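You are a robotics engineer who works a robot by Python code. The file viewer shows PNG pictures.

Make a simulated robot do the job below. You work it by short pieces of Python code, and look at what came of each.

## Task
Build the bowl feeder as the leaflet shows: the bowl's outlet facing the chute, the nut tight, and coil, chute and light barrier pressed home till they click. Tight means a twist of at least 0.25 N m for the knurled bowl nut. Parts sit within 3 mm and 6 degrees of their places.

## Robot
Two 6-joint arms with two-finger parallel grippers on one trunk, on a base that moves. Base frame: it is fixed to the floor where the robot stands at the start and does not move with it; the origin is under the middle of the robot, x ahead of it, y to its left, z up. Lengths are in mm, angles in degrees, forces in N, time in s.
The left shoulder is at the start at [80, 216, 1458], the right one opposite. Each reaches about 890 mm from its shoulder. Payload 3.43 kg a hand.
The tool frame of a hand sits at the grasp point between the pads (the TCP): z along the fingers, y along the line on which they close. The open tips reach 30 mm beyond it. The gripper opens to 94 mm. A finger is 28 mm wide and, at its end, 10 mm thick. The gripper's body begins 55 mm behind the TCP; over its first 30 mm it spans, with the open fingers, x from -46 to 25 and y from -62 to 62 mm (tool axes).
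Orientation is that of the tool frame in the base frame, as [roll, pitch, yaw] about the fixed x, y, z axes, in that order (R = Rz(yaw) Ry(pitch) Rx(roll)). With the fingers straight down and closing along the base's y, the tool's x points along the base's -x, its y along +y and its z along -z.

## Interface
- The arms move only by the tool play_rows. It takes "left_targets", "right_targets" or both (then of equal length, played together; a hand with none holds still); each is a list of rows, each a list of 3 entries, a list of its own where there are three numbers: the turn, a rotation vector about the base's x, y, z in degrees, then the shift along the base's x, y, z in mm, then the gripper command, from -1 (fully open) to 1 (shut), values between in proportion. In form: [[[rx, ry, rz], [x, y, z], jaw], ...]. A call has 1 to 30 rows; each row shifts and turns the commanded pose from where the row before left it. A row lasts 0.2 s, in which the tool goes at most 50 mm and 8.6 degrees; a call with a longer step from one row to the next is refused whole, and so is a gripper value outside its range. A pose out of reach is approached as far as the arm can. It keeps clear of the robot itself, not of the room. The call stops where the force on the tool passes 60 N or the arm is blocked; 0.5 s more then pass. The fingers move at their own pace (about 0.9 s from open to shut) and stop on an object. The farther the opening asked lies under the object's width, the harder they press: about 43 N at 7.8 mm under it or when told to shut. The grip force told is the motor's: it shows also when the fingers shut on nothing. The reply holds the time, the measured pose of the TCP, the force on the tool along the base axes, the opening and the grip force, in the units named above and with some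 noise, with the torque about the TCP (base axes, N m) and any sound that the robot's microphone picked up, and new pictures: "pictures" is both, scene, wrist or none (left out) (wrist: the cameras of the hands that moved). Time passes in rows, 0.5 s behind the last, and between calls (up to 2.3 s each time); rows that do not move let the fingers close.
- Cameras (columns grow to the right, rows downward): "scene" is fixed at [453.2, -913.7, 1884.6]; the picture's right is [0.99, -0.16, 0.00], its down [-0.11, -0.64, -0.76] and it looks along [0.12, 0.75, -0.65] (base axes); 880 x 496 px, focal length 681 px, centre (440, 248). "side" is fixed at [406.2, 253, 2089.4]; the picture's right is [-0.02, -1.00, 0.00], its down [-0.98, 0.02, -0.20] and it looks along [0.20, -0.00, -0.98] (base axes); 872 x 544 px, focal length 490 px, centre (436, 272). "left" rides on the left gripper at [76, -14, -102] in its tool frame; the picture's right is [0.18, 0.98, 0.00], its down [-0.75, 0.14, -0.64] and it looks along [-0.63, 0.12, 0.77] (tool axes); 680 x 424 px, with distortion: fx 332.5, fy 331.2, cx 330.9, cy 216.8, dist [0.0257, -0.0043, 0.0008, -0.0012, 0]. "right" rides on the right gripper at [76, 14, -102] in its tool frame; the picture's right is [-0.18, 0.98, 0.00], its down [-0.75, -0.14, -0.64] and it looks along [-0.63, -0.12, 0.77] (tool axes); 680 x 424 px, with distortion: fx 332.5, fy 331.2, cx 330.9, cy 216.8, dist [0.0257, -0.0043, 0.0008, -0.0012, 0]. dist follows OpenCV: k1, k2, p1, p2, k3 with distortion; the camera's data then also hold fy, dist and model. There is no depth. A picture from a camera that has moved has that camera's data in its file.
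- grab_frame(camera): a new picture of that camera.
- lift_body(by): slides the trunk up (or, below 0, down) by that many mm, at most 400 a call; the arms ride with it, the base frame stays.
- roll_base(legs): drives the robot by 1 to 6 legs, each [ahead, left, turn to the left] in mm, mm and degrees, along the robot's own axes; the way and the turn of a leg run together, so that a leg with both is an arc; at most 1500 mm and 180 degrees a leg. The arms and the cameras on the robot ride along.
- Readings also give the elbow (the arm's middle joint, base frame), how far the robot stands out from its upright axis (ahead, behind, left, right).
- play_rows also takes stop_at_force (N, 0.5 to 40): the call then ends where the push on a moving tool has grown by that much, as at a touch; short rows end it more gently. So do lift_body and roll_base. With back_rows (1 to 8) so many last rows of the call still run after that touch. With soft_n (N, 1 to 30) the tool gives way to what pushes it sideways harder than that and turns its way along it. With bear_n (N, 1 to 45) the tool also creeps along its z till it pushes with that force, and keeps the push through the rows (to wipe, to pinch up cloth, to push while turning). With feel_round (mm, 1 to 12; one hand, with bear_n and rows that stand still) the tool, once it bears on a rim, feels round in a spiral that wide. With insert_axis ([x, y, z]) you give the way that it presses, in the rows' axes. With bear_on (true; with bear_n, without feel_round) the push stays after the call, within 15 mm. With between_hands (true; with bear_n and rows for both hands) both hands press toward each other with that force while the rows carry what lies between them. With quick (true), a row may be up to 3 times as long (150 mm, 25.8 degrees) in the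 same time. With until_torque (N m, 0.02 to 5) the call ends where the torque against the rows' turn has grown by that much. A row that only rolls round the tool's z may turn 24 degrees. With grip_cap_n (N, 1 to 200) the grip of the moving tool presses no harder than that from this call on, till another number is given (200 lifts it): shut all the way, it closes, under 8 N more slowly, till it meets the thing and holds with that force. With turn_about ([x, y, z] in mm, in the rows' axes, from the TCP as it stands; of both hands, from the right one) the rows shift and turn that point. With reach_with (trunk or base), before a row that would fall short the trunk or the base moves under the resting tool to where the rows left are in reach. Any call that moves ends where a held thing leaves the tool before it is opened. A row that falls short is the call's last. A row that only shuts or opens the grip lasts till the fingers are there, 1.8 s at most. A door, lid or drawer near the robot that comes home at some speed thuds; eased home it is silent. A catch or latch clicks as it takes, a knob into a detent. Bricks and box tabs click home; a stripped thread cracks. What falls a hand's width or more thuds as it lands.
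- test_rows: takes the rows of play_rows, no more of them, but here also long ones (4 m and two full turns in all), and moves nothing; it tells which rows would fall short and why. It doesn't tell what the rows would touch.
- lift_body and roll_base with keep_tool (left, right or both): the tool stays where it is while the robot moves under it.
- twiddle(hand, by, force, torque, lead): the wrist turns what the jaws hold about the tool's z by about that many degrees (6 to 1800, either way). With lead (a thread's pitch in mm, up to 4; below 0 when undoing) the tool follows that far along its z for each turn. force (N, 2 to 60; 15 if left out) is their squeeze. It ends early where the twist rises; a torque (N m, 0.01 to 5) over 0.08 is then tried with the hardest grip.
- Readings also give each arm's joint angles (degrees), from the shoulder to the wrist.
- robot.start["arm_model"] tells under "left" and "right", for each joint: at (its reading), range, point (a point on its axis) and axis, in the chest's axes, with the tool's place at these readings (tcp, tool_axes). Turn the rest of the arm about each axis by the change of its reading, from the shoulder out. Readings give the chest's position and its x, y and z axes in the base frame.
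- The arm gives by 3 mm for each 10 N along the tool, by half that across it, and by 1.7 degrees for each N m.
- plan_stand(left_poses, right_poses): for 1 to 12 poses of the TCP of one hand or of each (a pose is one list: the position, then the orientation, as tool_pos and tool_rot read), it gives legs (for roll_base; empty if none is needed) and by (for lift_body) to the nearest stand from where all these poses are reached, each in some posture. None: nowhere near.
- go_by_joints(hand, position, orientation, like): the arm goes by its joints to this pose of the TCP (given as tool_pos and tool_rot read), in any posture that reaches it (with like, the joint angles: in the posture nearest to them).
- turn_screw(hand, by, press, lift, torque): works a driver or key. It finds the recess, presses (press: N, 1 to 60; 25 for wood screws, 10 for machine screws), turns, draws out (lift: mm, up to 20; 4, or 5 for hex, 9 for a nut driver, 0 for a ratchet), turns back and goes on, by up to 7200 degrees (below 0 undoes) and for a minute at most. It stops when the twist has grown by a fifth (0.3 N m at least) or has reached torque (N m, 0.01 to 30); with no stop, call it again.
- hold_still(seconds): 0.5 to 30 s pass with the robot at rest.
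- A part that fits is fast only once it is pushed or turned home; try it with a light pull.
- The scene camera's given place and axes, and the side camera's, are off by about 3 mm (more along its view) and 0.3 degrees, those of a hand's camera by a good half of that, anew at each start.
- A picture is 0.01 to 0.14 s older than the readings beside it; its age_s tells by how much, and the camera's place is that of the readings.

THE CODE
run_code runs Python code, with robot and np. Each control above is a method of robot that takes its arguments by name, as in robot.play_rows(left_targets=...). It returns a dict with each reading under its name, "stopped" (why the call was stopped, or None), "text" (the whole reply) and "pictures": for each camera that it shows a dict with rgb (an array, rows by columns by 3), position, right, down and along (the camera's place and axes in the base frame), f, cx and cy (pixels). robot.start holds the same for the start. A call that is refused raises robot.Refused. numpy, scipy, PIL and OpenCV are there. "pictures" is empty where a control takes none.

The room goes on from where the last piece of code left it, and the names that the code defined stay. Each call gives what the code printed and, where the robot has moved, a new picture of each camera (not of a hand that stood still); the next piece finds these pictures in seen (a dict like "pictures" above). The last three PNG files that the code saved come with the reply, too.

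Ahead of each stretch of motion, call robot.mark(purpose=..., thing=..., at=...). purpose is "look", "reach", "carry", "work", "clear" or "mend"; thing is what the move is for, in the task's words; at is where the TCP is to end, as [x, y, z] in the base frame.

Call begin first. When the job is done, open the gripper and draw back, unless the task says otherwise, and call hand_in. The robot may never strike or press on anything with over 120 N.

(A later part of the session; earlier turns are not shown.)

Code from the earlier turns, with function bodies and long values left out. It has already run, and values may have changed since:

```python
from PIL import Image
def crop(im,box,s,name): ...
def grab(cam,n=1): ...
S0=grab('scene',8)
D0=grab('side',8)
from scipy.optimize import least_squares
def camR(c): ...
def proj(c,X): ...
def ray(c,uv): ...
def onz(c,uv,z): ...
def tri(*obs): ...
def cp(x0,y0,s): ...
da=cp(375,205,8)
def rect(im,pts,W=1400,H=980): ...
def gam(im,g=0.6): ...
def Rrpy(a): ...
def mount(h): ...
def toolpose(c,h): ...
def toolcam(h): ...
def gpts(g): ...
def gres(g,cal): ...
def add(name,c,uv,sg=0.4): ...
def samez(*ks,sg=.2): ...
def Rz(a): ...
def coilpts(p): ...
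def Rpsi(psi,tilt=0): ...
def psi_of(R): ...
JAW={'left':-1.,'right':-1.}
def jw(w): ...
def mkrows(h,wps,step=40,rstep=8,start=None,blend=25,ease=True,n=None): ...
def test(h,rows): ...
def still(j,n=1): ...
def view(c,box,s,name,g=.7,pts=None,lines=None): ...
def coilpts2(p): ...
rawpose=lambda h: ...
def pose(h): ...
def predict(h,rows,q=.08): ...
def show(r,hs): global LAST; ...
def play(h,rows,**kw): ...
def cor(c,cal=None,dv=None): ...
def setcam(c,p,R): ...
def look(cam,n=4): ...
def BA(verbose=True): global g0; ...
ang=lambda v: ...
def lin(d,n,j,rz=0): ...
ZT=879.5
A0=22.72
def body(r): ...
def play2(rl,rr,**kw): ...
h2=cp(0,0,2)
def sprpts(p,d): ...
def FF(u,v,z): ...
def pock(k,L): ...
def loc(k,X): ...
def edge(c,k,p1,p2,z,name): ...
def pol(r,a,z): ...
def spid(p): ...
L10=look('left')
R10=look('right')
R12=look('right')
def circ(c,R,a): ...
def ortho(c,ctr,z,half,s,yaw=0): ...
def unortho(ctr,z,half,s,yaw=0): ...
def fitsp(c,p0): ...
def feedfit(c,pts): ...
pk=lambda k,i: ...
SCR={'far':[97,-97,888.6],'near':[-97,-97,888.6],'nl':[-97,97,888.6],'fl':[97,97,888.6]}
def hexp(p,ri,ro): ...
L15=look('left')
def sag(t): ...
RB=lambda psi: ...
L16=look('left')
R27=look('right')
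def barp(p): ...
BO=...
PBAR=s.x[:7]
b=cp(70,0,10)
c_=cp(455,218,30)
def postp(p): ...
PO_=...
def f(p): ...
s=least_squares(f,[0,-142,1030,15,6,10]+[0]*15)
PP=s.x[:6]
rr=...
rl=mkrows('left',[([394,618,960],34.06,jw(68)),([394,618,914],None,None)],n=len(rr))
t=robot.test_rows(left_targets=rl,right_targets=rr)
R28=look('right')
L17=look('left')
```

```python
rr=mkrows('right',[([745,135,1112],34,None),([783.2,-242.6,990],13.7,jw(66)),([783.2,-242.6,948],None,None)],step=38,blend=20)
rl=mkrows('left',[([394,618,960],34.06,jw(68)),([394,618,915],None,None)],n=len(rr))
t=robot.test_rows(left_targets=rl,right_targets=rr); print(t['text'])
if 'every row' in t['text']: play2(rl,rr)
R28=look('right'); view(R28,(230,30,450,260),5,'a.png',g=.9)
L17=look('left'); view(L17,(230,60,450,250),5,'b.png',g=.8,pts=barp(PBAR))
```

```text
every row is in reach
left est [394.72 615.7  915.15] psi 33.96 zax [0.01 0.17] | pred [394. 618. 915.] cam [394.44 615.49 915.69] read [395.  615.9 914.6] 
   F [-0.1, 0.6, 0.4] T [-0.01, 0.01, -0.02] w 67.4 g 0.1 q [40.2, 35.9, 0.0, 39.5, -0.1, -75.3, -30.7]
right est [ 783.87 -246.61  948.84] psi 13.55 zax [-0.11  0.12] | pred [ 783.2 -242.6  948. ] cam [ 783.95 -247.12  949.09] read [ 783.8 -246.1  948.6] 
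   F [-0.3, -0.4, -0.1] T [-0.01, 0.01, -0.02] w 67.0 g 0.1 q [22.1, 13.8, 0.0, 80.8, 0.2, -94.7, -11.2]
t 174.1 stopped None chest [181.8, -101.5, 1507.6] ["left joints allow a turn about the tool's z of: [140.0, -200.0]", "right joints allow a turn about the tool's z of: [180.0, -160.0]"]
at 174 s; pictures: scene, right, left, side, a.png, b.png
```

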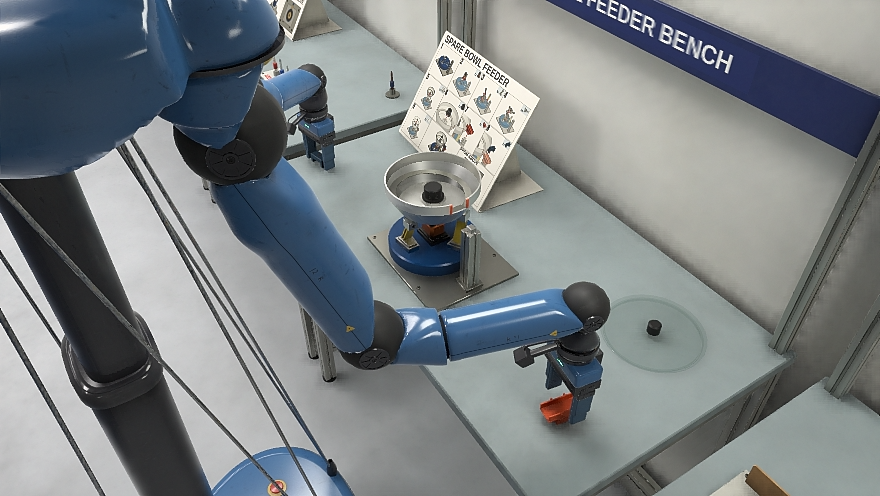

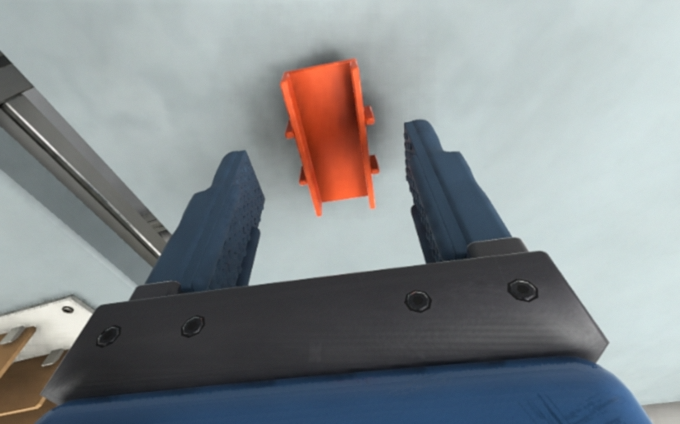

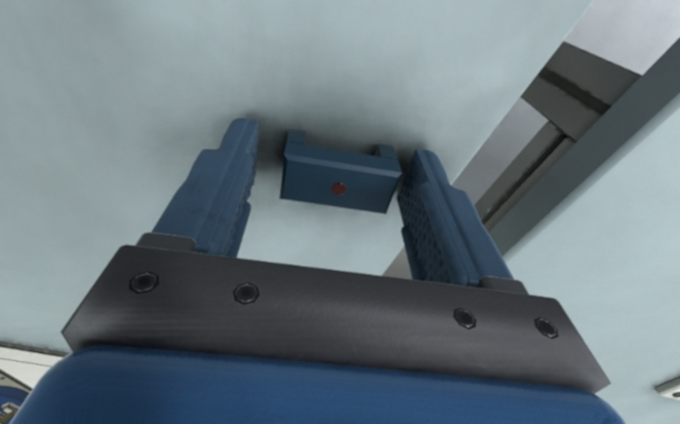

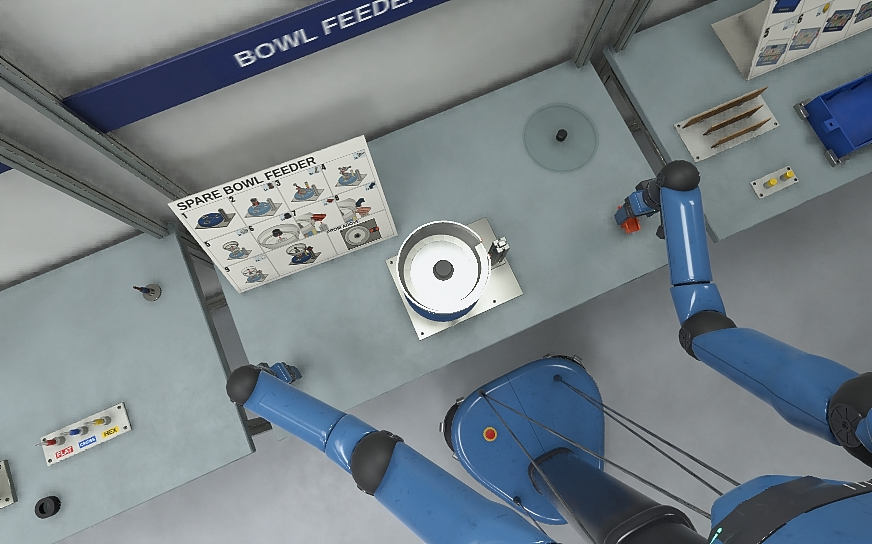

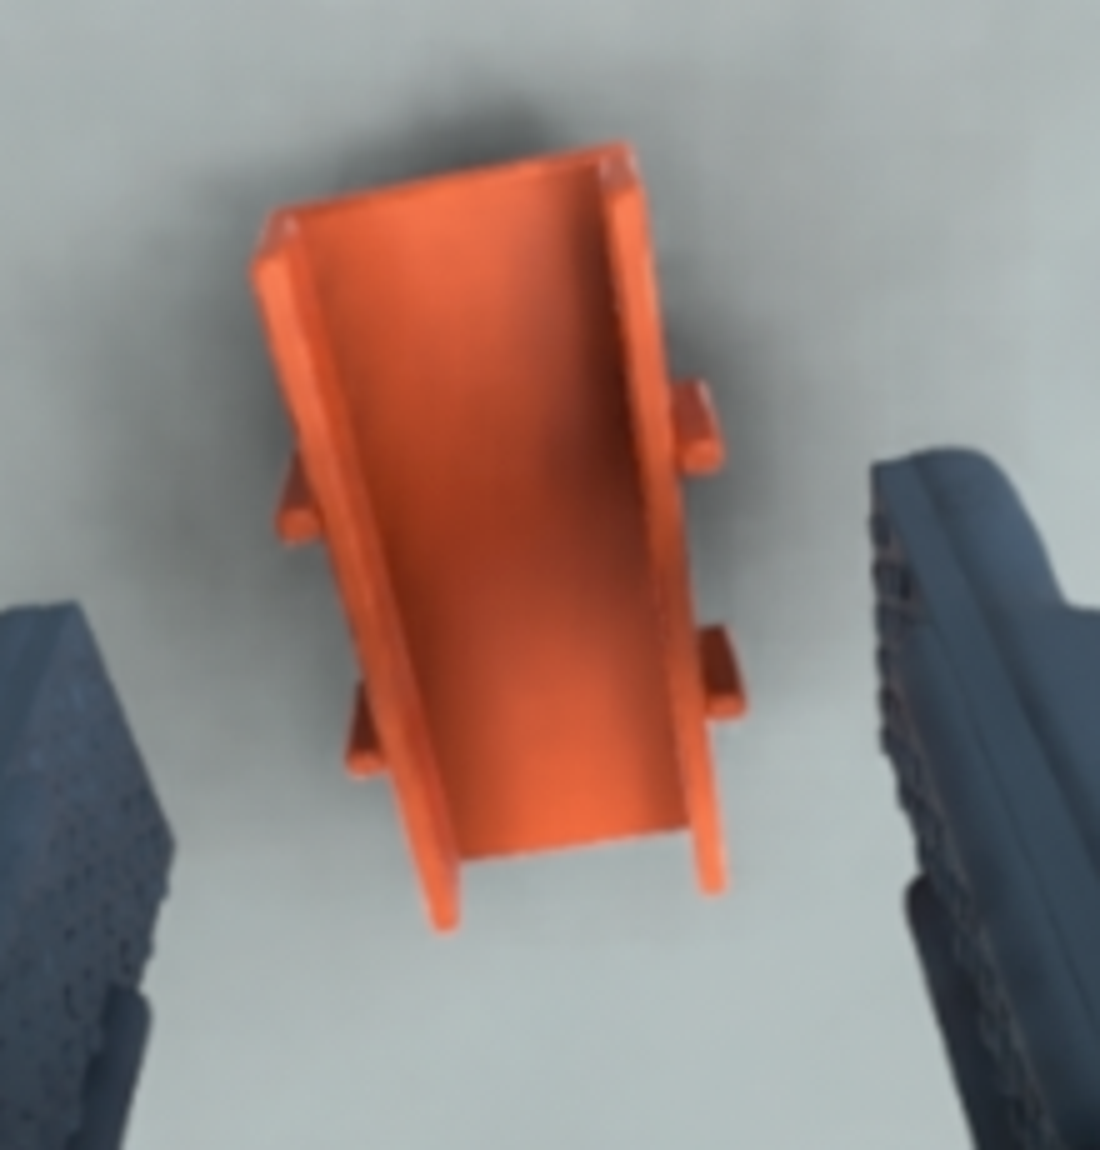

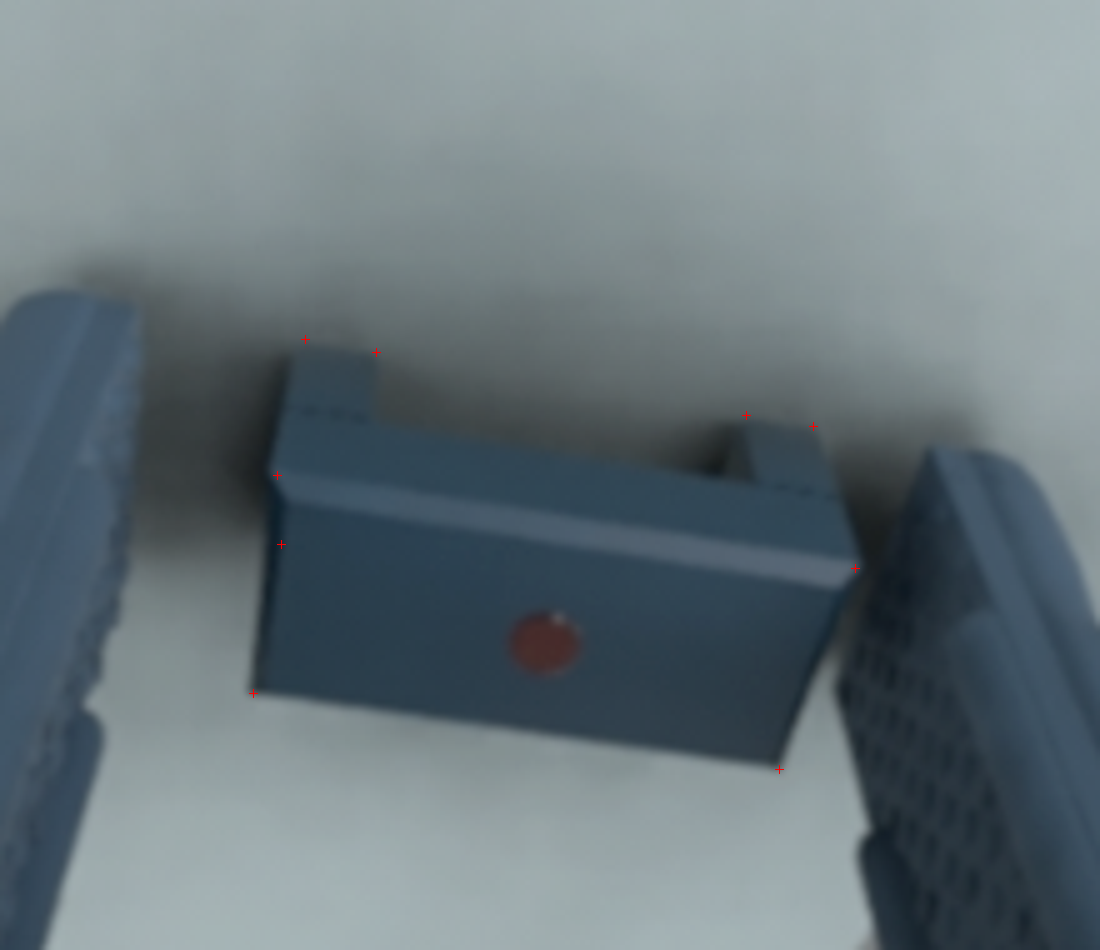

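```python
b=cp(230,30,5)
def chp(p):
    x,y,z,psi,l,w,rl,rw,hw=p
    return np.array([[-l,-w,0],[-l,w,0],[l,w,0],[l,-w,0],[-rl,-rw,0],[-rl,rw,0],[rl,rw,0],[rl,-rw,0],[-l,-w,-hw],[-l,w,-hw]])@Rz(psi).T+[x,y,z]
uc=np.array([b(*q) for q in[(251,268),(642,195),(729,893),(433,935),(296,527),(705,455),(729,706),(365,762),(275,210),(630,141)]])
s=least_squares(lambda p:np.r_[(proj(cor(R28),chp(p))-uc).ravel(),10*(p[2]-909)],[783,-243,909,13.7,36,16,13,18,15]); PCH=s.x; print(PCH,s.fun)
rows=mkrows('right',[([*PCH[:2],938],PCH[3],jw(60)),([*PCH[:2],919],None,jw(56))],step=12,blend=5)+still(jw(56))+still(1)
play('right',rows); zc=pose('right')[0][2]-ZT
R29=look('right'); view(R29,(230,30,450,260),5,'a.png',g=.9,pts=chp(PCH))
PT=FF(0.1,-141.8,1042+6+zc); print(PT)
rows=mkrows('right',[([783,-238,985],None,None),([740,10,PT[2]+3],100,None),(PT+[8,-18,3],112.7,None),(PT,None,None)],step=34,rstep=8,blend=14)
t=test('right',rows)
if 'every row' in t['text'] and 29<LAST['right_width']<43:
    robot.mark(purpose='carry',thing='chute',at=(PT-[0,0,18]).tolist())
    play('right',rows)
R30=look('right'); view(R30,(210,0,470,260),5,'b.png',g=.9,pts=postp(PP)); view(R30,(0,0,680,424),2,'c.png',g=1)
```

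```text
[ 784.48 -243.7   909.     13.27   36.1    16.05   13.17   18.53   15.44] [ 0.35 -0.08  0.12 -0.25 -0.29 -0.49  0.35 -0.6   0.07  0.11 -0.36  0.6   0.36  0.4  -0.2   0.49 -0.57 -0.08  0.16 -0.16  0.  ]
right est [ 783.45 -241.93  917.69] psi 13.10 zax [0.2  0.08] | pred [ 784.48 -243.7   919.  ] cam [ 783.31 -242.05  918.48] read [ 783.6 -241.8  916.9] 
   F [0.2, -0.3, 0.1] T [-0.03, -0.01, 0.0] w 38.7 g 43.2 q [21.4, 14.1, 0.0, 74.8, 0.1, -88.7, -10.0]
t 176.6 stopped None chest [181.6, -101.8, 1507.6] ["right joints allow a turn about the tool's z of: [180.0, -160.0]"]
[ 686.86   99.99 1086.19]
17 rows: every row is in reach
right est [ 687.42  103.23 1085.41] psi 112.87 zax [0.39 0.17] | pred [ 686.86   99.99 1086.19] cam [ 687.33  102.78 1084.92] read [ 687.5  103.7 1085.9] 
   F [0.3, 0.8, 0.0] T [0.0, -0.02, -0.02] w 38.7 g 43.2 q [-22.4, 26.6, 0.0, 86.3, -0.2, -112.4, -66.0]
t 180.5 stopped None chest [181.8, -101.6, 1507.6] ["right joints allow a turn about the tool's z of: [230.0, -100.0]"]
at 180 s; pictures: scene, right, side, a.png, b.png, c.png
```

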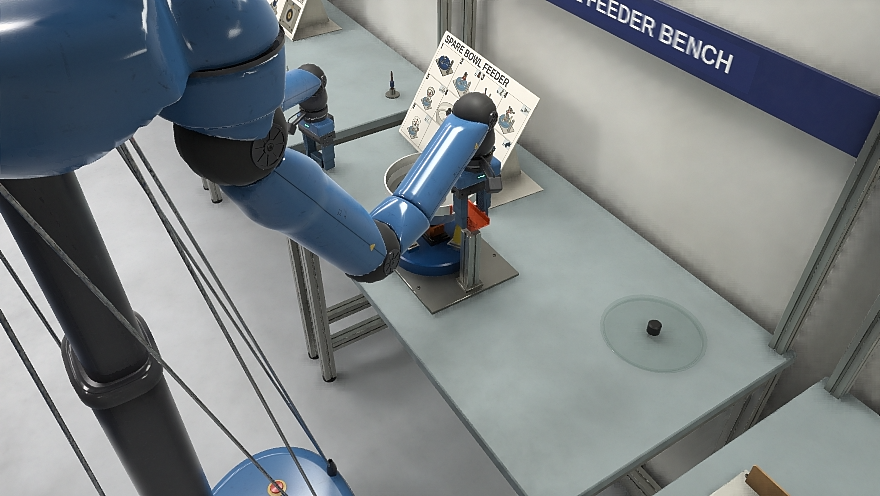

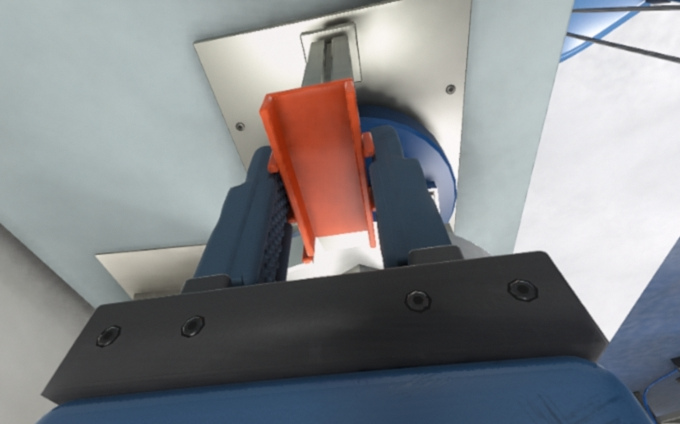

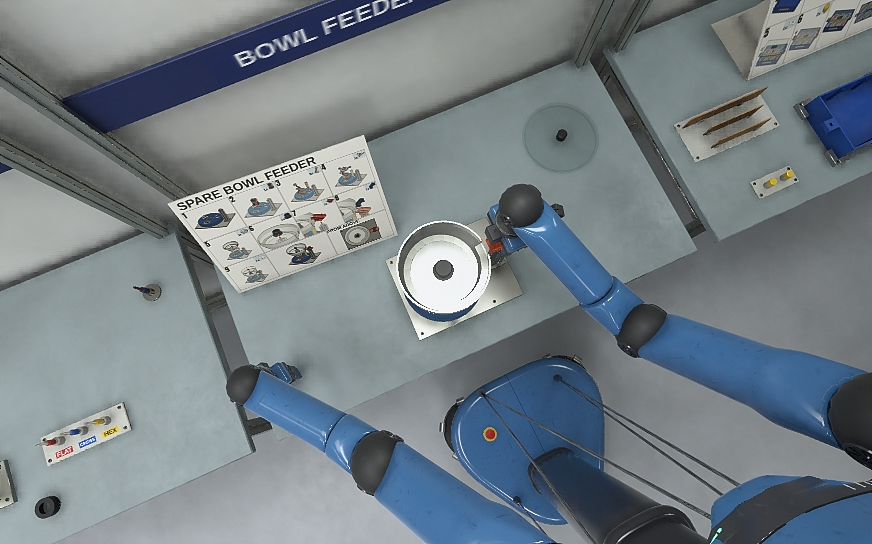

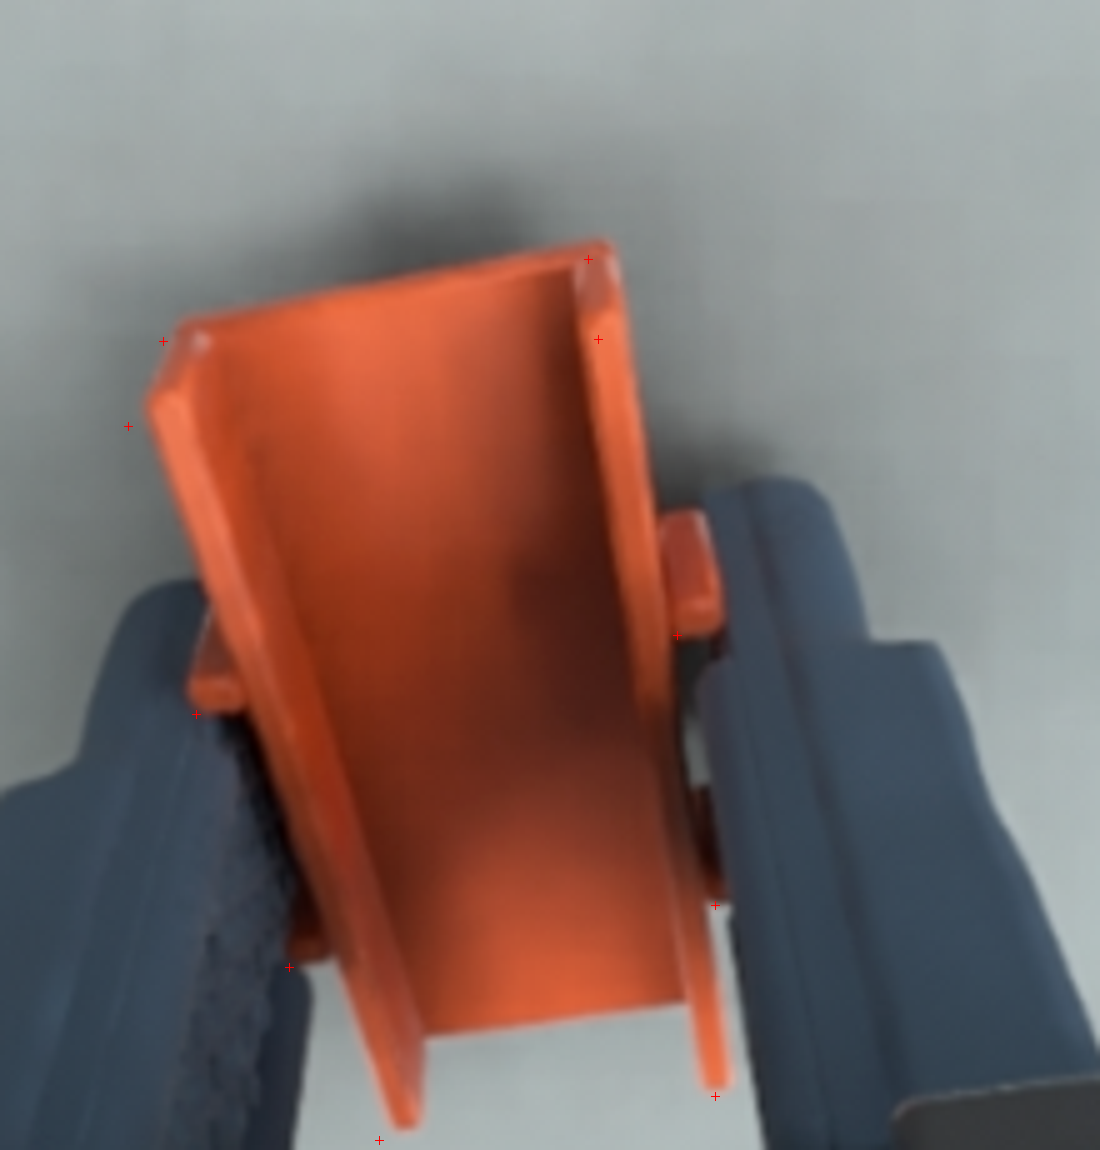

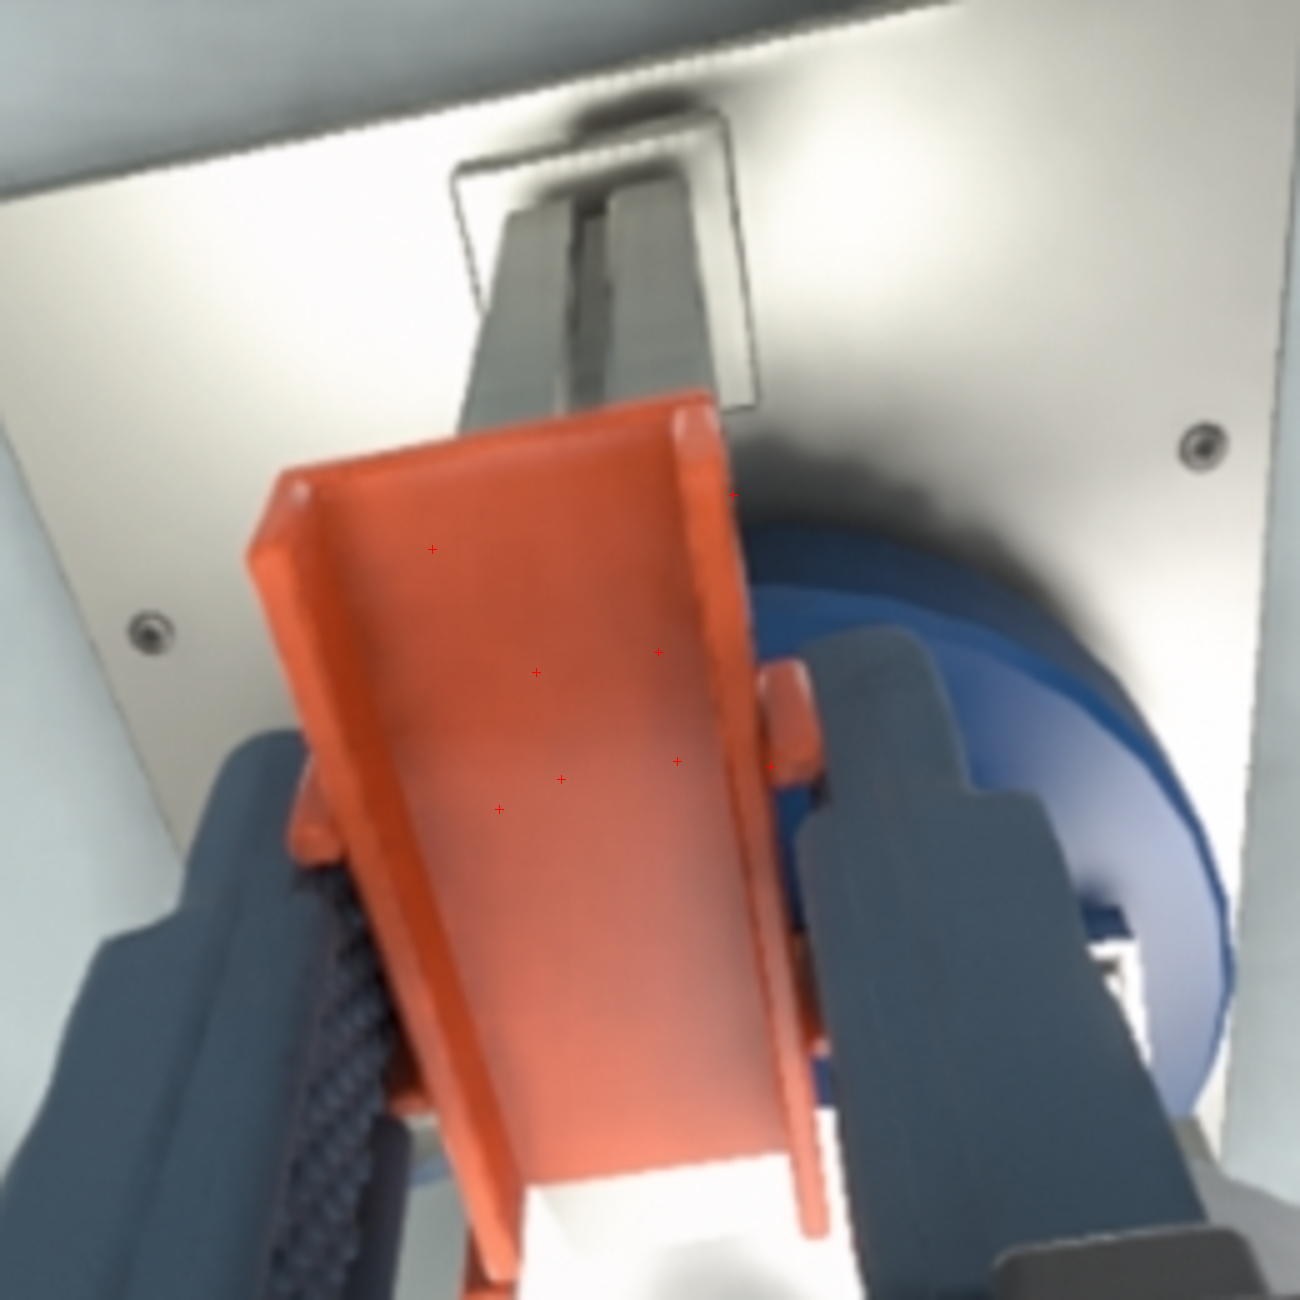

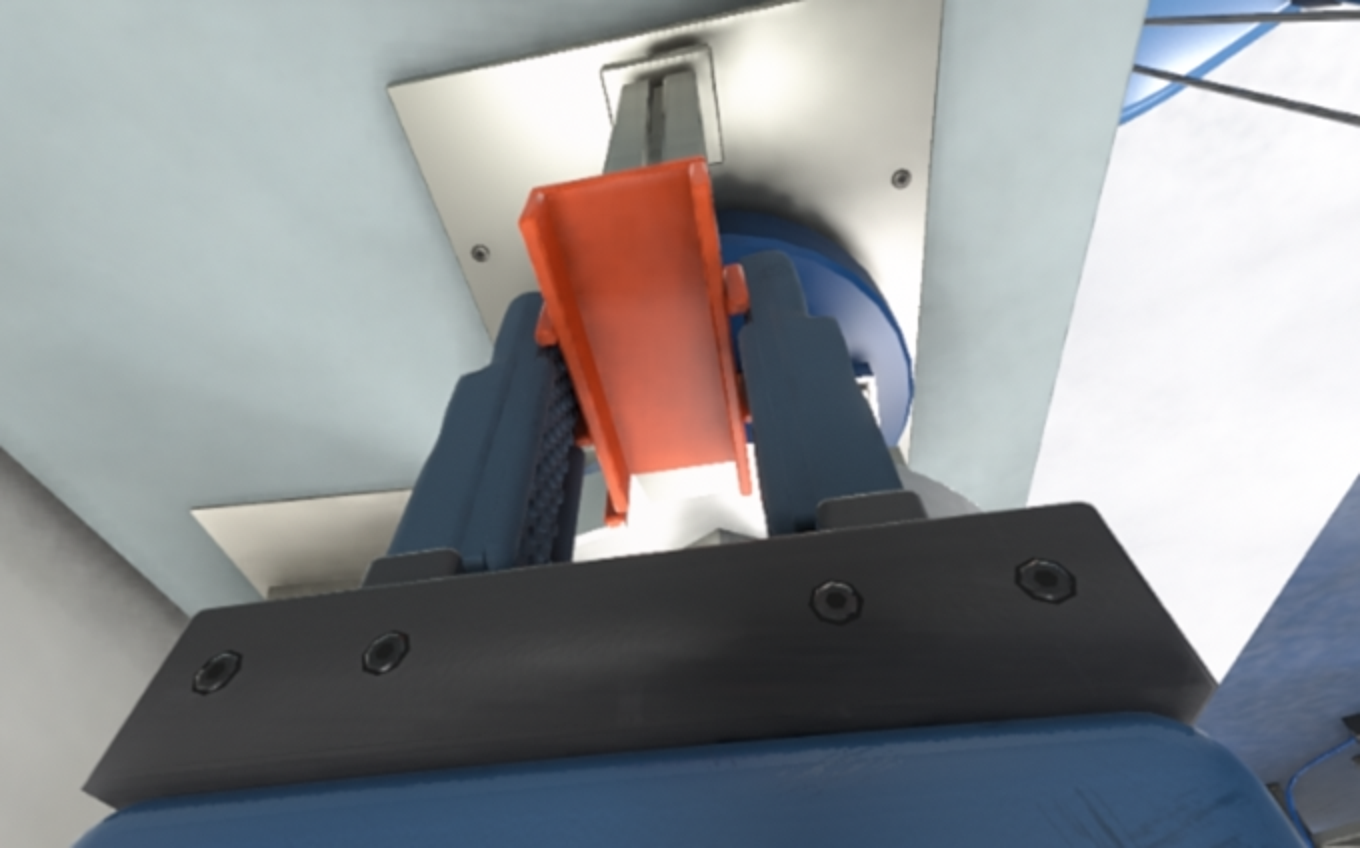

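```python
b=cp(210,0,5); c=cor(R30)
ff=feedfit(R30,[(SCR['far'],b(151,632)),(SCR['near'],b(1204,446))])
fl=[loc('C',onz(c,b(*q),890)) for q in[(452,178),(722,118),(757,402),(508,213),(684,175)]]; print(np.array(fl),(fl[0]+fl[2])/2)
for q in[(457,432),(716,392)]:
    o=loc('C',c['position']); d=ray(c,b(*q))@Rz(A0); print(o+d*(-156.3-o[1])/d[1])
uc2=np.array([b(*q) for q in[(246,555),(727,470),(832,1238),(490,1283),(281,470),(712,388)]])
s=least_squares(lambda p:(proj(c,chp(np.r_[p,PCH[4:]])[[0,1,2,3,8,9]])-uc2).ravel(),[687,100,1077,112.7]); print(s.x,loc('C',s.x[:3]),s.fun,loc('C',pose('right')[0]))
c9=cor(R29); s=least_squares(lambda p:(proj(c9,chp(np.r_[p,PCH[4:]])[[0,1,2,3,8,9]])-uc2).ravel(),PCH[:4]); print(s.x)
S6=look('scene'); view(S6,(445,190,505,250),18,'a.png',g=1,pts=np.vstack([postp(PP)[:4],chp(np.r_[FF(0.1,-141.8,1076.7),112.7,PCH[4:]])[[0,1,8,9]]]))
```

```text
feeder [631.83 231.9    0.    22.76] res [ 0. -0. -0. -0.  0.]
[[  22.59 -160.69  890.  ]
 [ -20.56 -161.26  890.  ]
 [ -20.69 -118.01  890.  ]
 [  14.97 -154.25  890.  ]
 [ -13.59 -154.57  890.  ]] [   0.95 -139.35  890.  ]
[  14.69 -156.3   998.21]
[ -13.97 -156.3  1000.89]
[ 688.03  102.67 1077.21  112.81] [   2.22 -139.78 1077.21] [ 0.17 -0.27 -0.69 -0.5  -0.14  0.56  0.25 -0.04  0.27  0.06  0.25  0.37] [   1.87 -139.02 1085.41]
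[ 782.76 -242.33  909.59   12.94]
at 180 s; pictures: a.png
```

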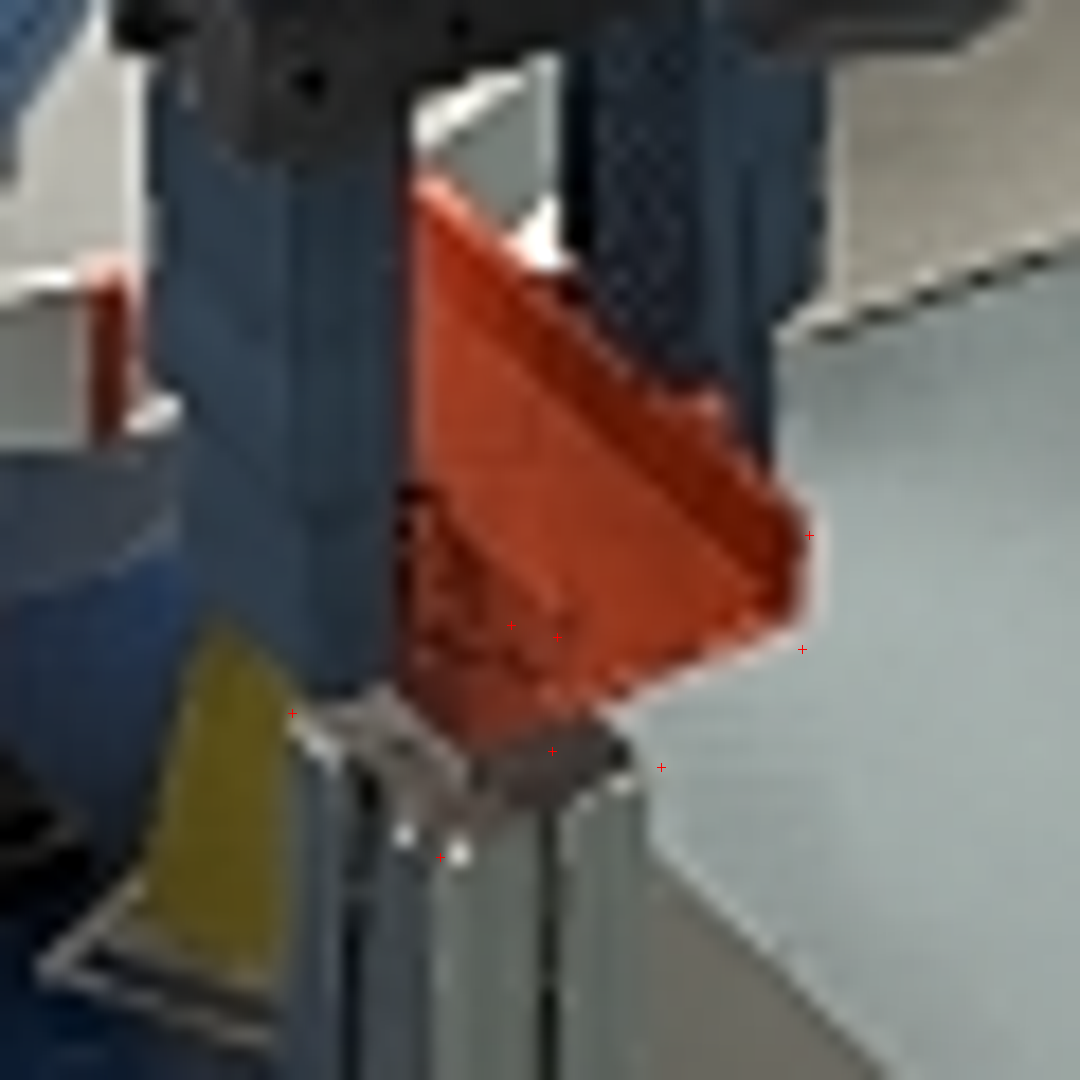

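```python
robot.mark(purpose='work',thing='chute',at=[686,102,1069])
z0=pose('right')[0][2]
r=play('right',lin(Rz(A0)@np.array([-1.8,-.4,-2]),2,1)+lin([0,0,-14],6,1),stop_at_force=10)
if pose('right')[0][2]<1074.5:
    zcmd=(pose('right')[0][2] if r['stopped'] else z0-16); dz=1068.7-15-zcmd
    r=play('right',lin([0,0,dz],6,1),stop_at_force=36); print('cmd z',1068.7-15)
R31=look('right'); view(R31,(210,0,470,260),5,'b.png',g=.9)
S6=look('scene'); view(S6,(445,190,505,250),18,'a.png',g=1)
```

```text
right est [ 685.96  101.15 1071.54] psi 112.83 zax [ 0.24 -0.03] | pred [ 685.91  102.17 1069.41] cam [ 686.22  100.39 1071.28] read [ 685.7  101.9 1071.8] 
   F [-0.4, 2.0, 0.2] T [0.15, 0.0, 0.01] w 38.7 g 42.5 q [-22.5, 25.9, 0.0, 85.0, -0.2, -110.7, -65.9]
t 182.4 stopped None chest [181.9, -101.1, 1507.6] ["right joints allow a turn about the tool's z of: [230.0, -100.0]"]
right est [ 686.73  101.93 1068.56] psi 112.86 zax [0.29 0.21] | pred [ 685.96  101.15 1055.83] cam [ 687.36  101.37 1068.55] read [ 686.1  102.5 1068.6] 
   F [3.3, 1.7, 27.4] T [-0.1, 0.39, 0.02] w 38.7 g 43.3 q [-22.3, 26.2, 0.0, 83.8, 0.1, -109.7, -66.0]
t 183.9 stopped None chest [177.7, -103.1, 1507.7] ["right joints allow a turn about the tool's z of: [230.0, -100.0]", 'heard: snap']
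cmd z 1053.7
at 184 s; pictures: scene, right, side, b.png, a.png
```

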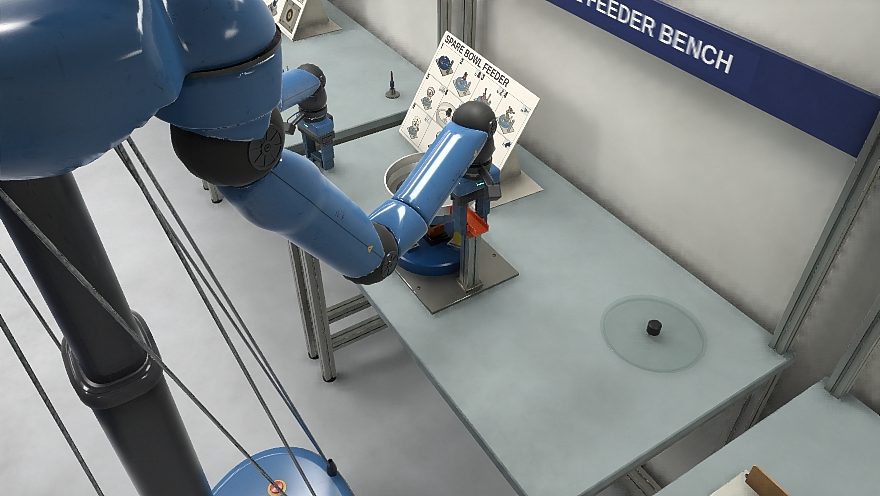

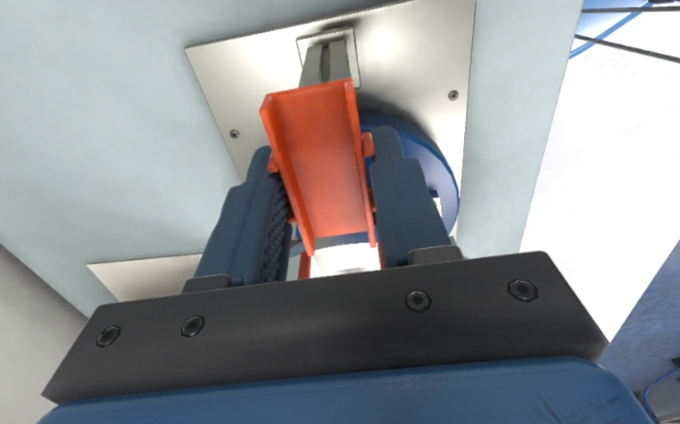

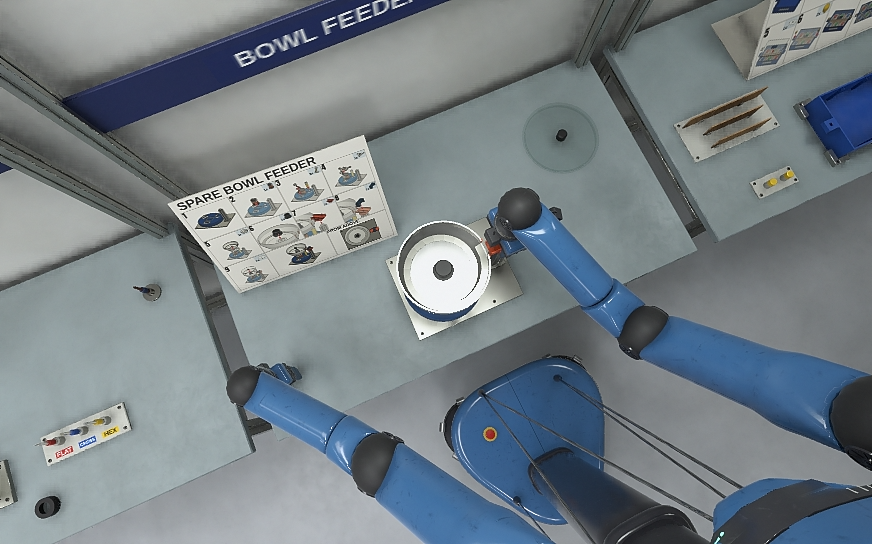

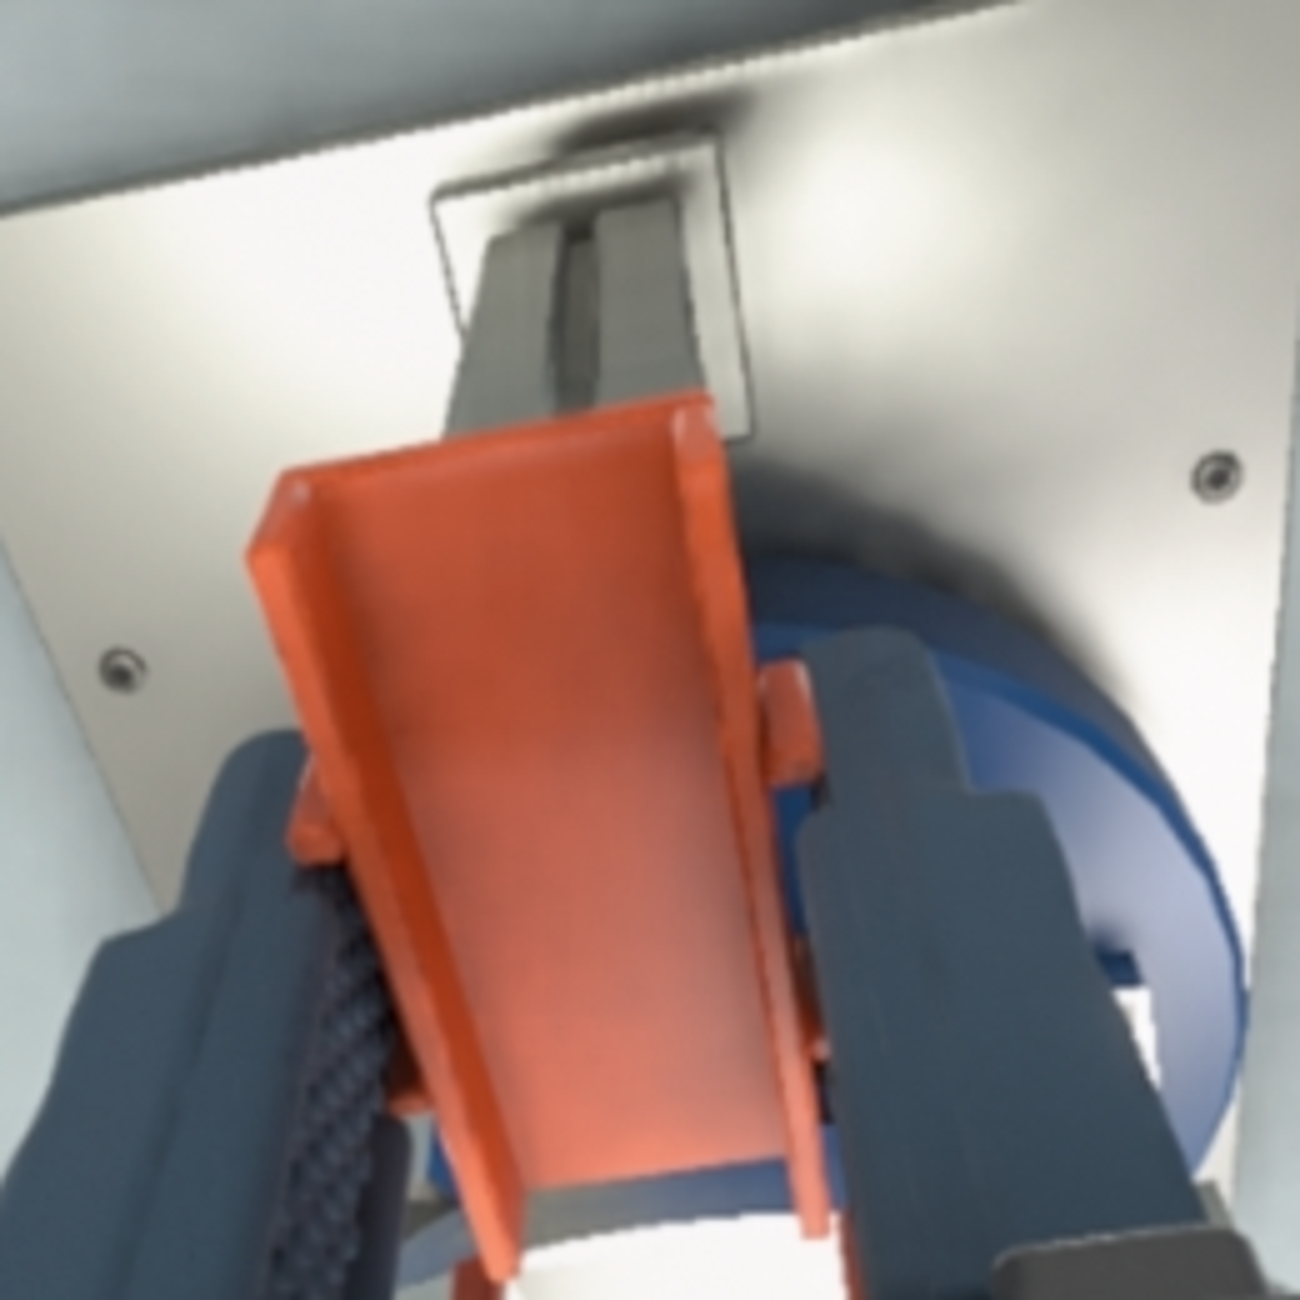

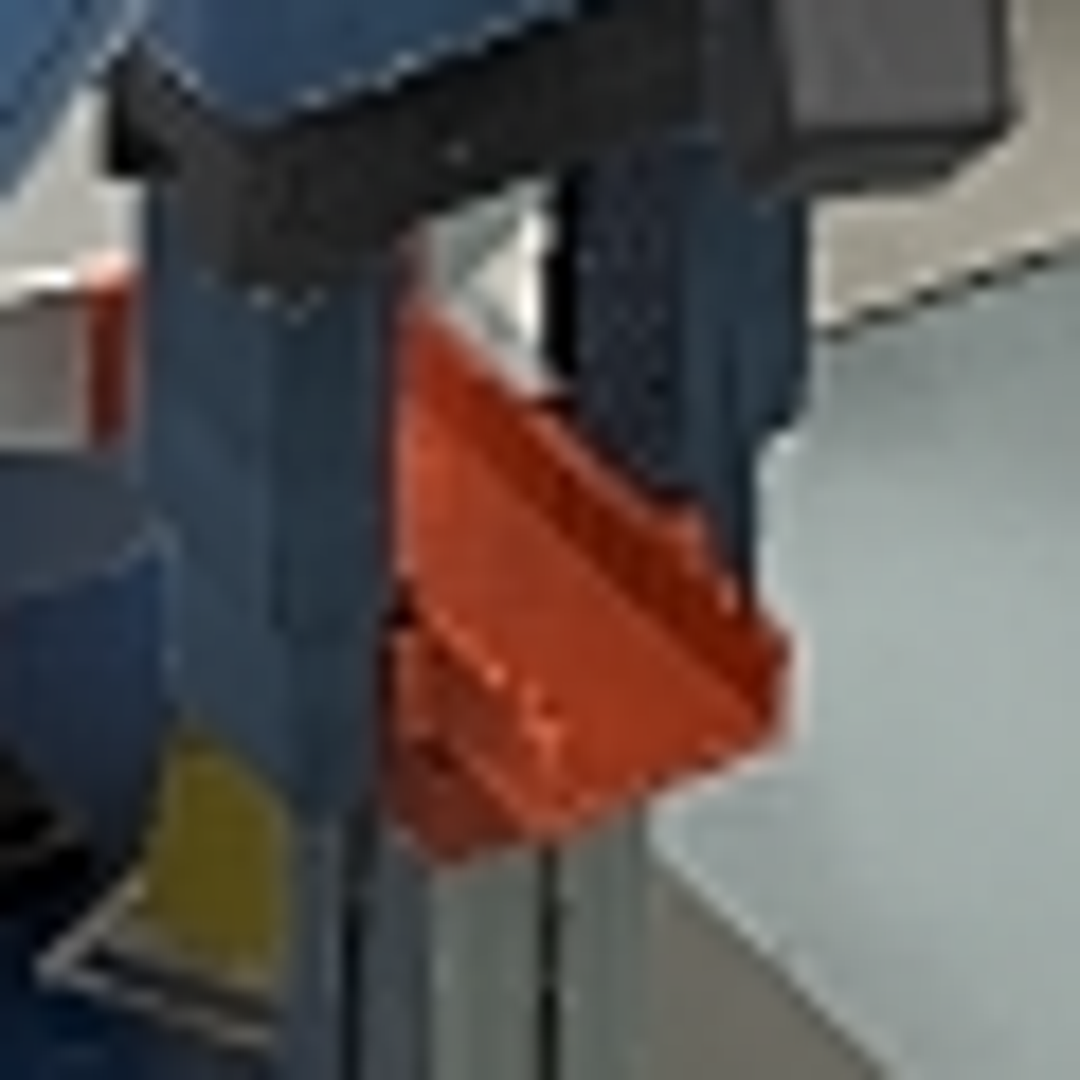

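```python
r=play('right',lin([0,0,11],2,1)+lin([0,0,5.3],3,1)+still(1,2))
```

```text
right est [ 686.75  101.94 1068.57] psi 112.87 zax [0.16 0.19] | pred [ 686.73  101.93 1084.86] cam [ 687.4   101.39 1068.5 ] read [ 686.1  102.5 1068.6] 
   F [0.7, 4.3, -4.0] T [0.21, 0.04, 0.0] w 38.7 g 42.7 q [-22.4, 25.7, 0.0, 84.8, 0.0, -110.2, -65.9]
t 185.4 stopped None chest [181.9, -101.1, 1509.2] ["right joints allow a turn about the tool's z of: [230.0, -100.0]"]
at 185 s; pictures: scene, side
```

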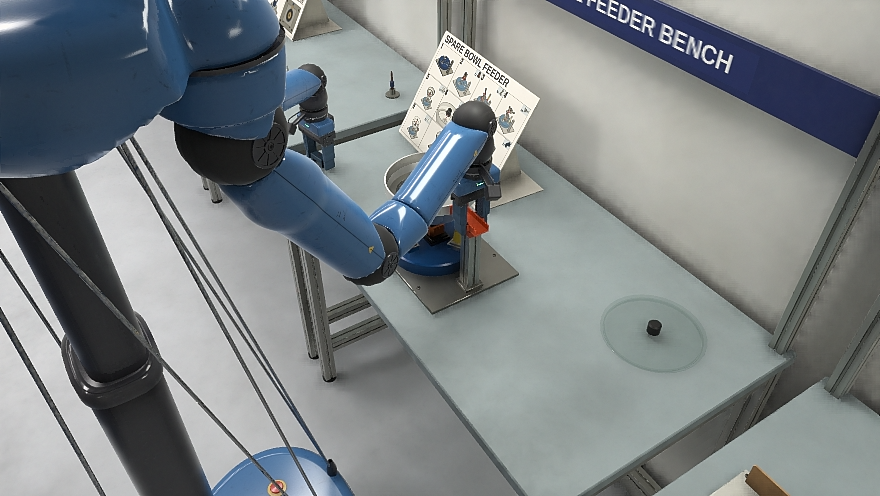

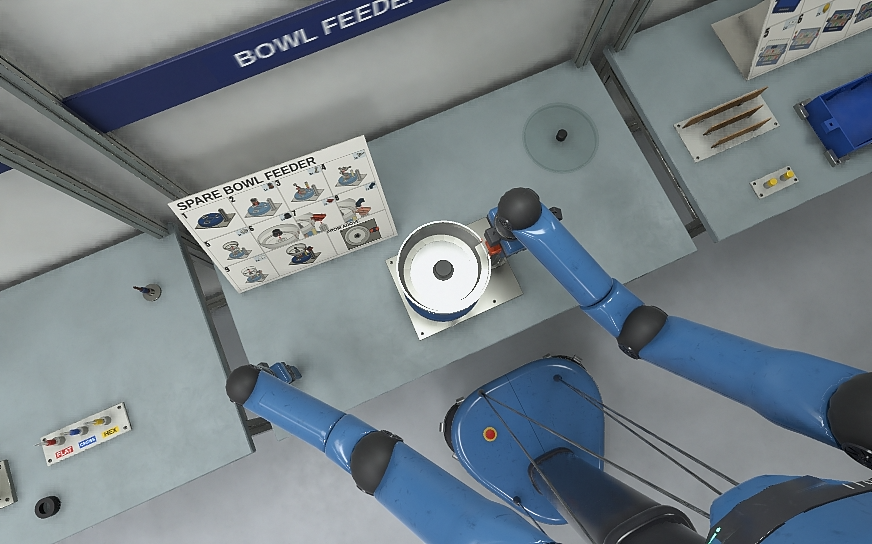

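```python
r=play('right',lin([0,0,1.7],2,1)+still(1,2))
```

```text
right est [ 686.75  101.93 1069.25] psi 112.87 zax [0.15 0.18] | pred [ 686.75  101.94 1070.27] cam [ 687.41  101.33 1068.57] read [ 686.1  102.5 1068.6] 
   F [-1.2, 5.0, -6.6] T [0.22, -0.01, -0.06] w 38.7 g 43.1 q [-22.4, 25.7, 0.0, 84.8, 0.0, -110.3, -66.0]
t 186.3 stopped None chest [181.9, -100.8, 1509.2] ["right joints allow a turn about the tool's z of: [230.0, -100.0]"]
at 186 s; pictures: scene, side
```

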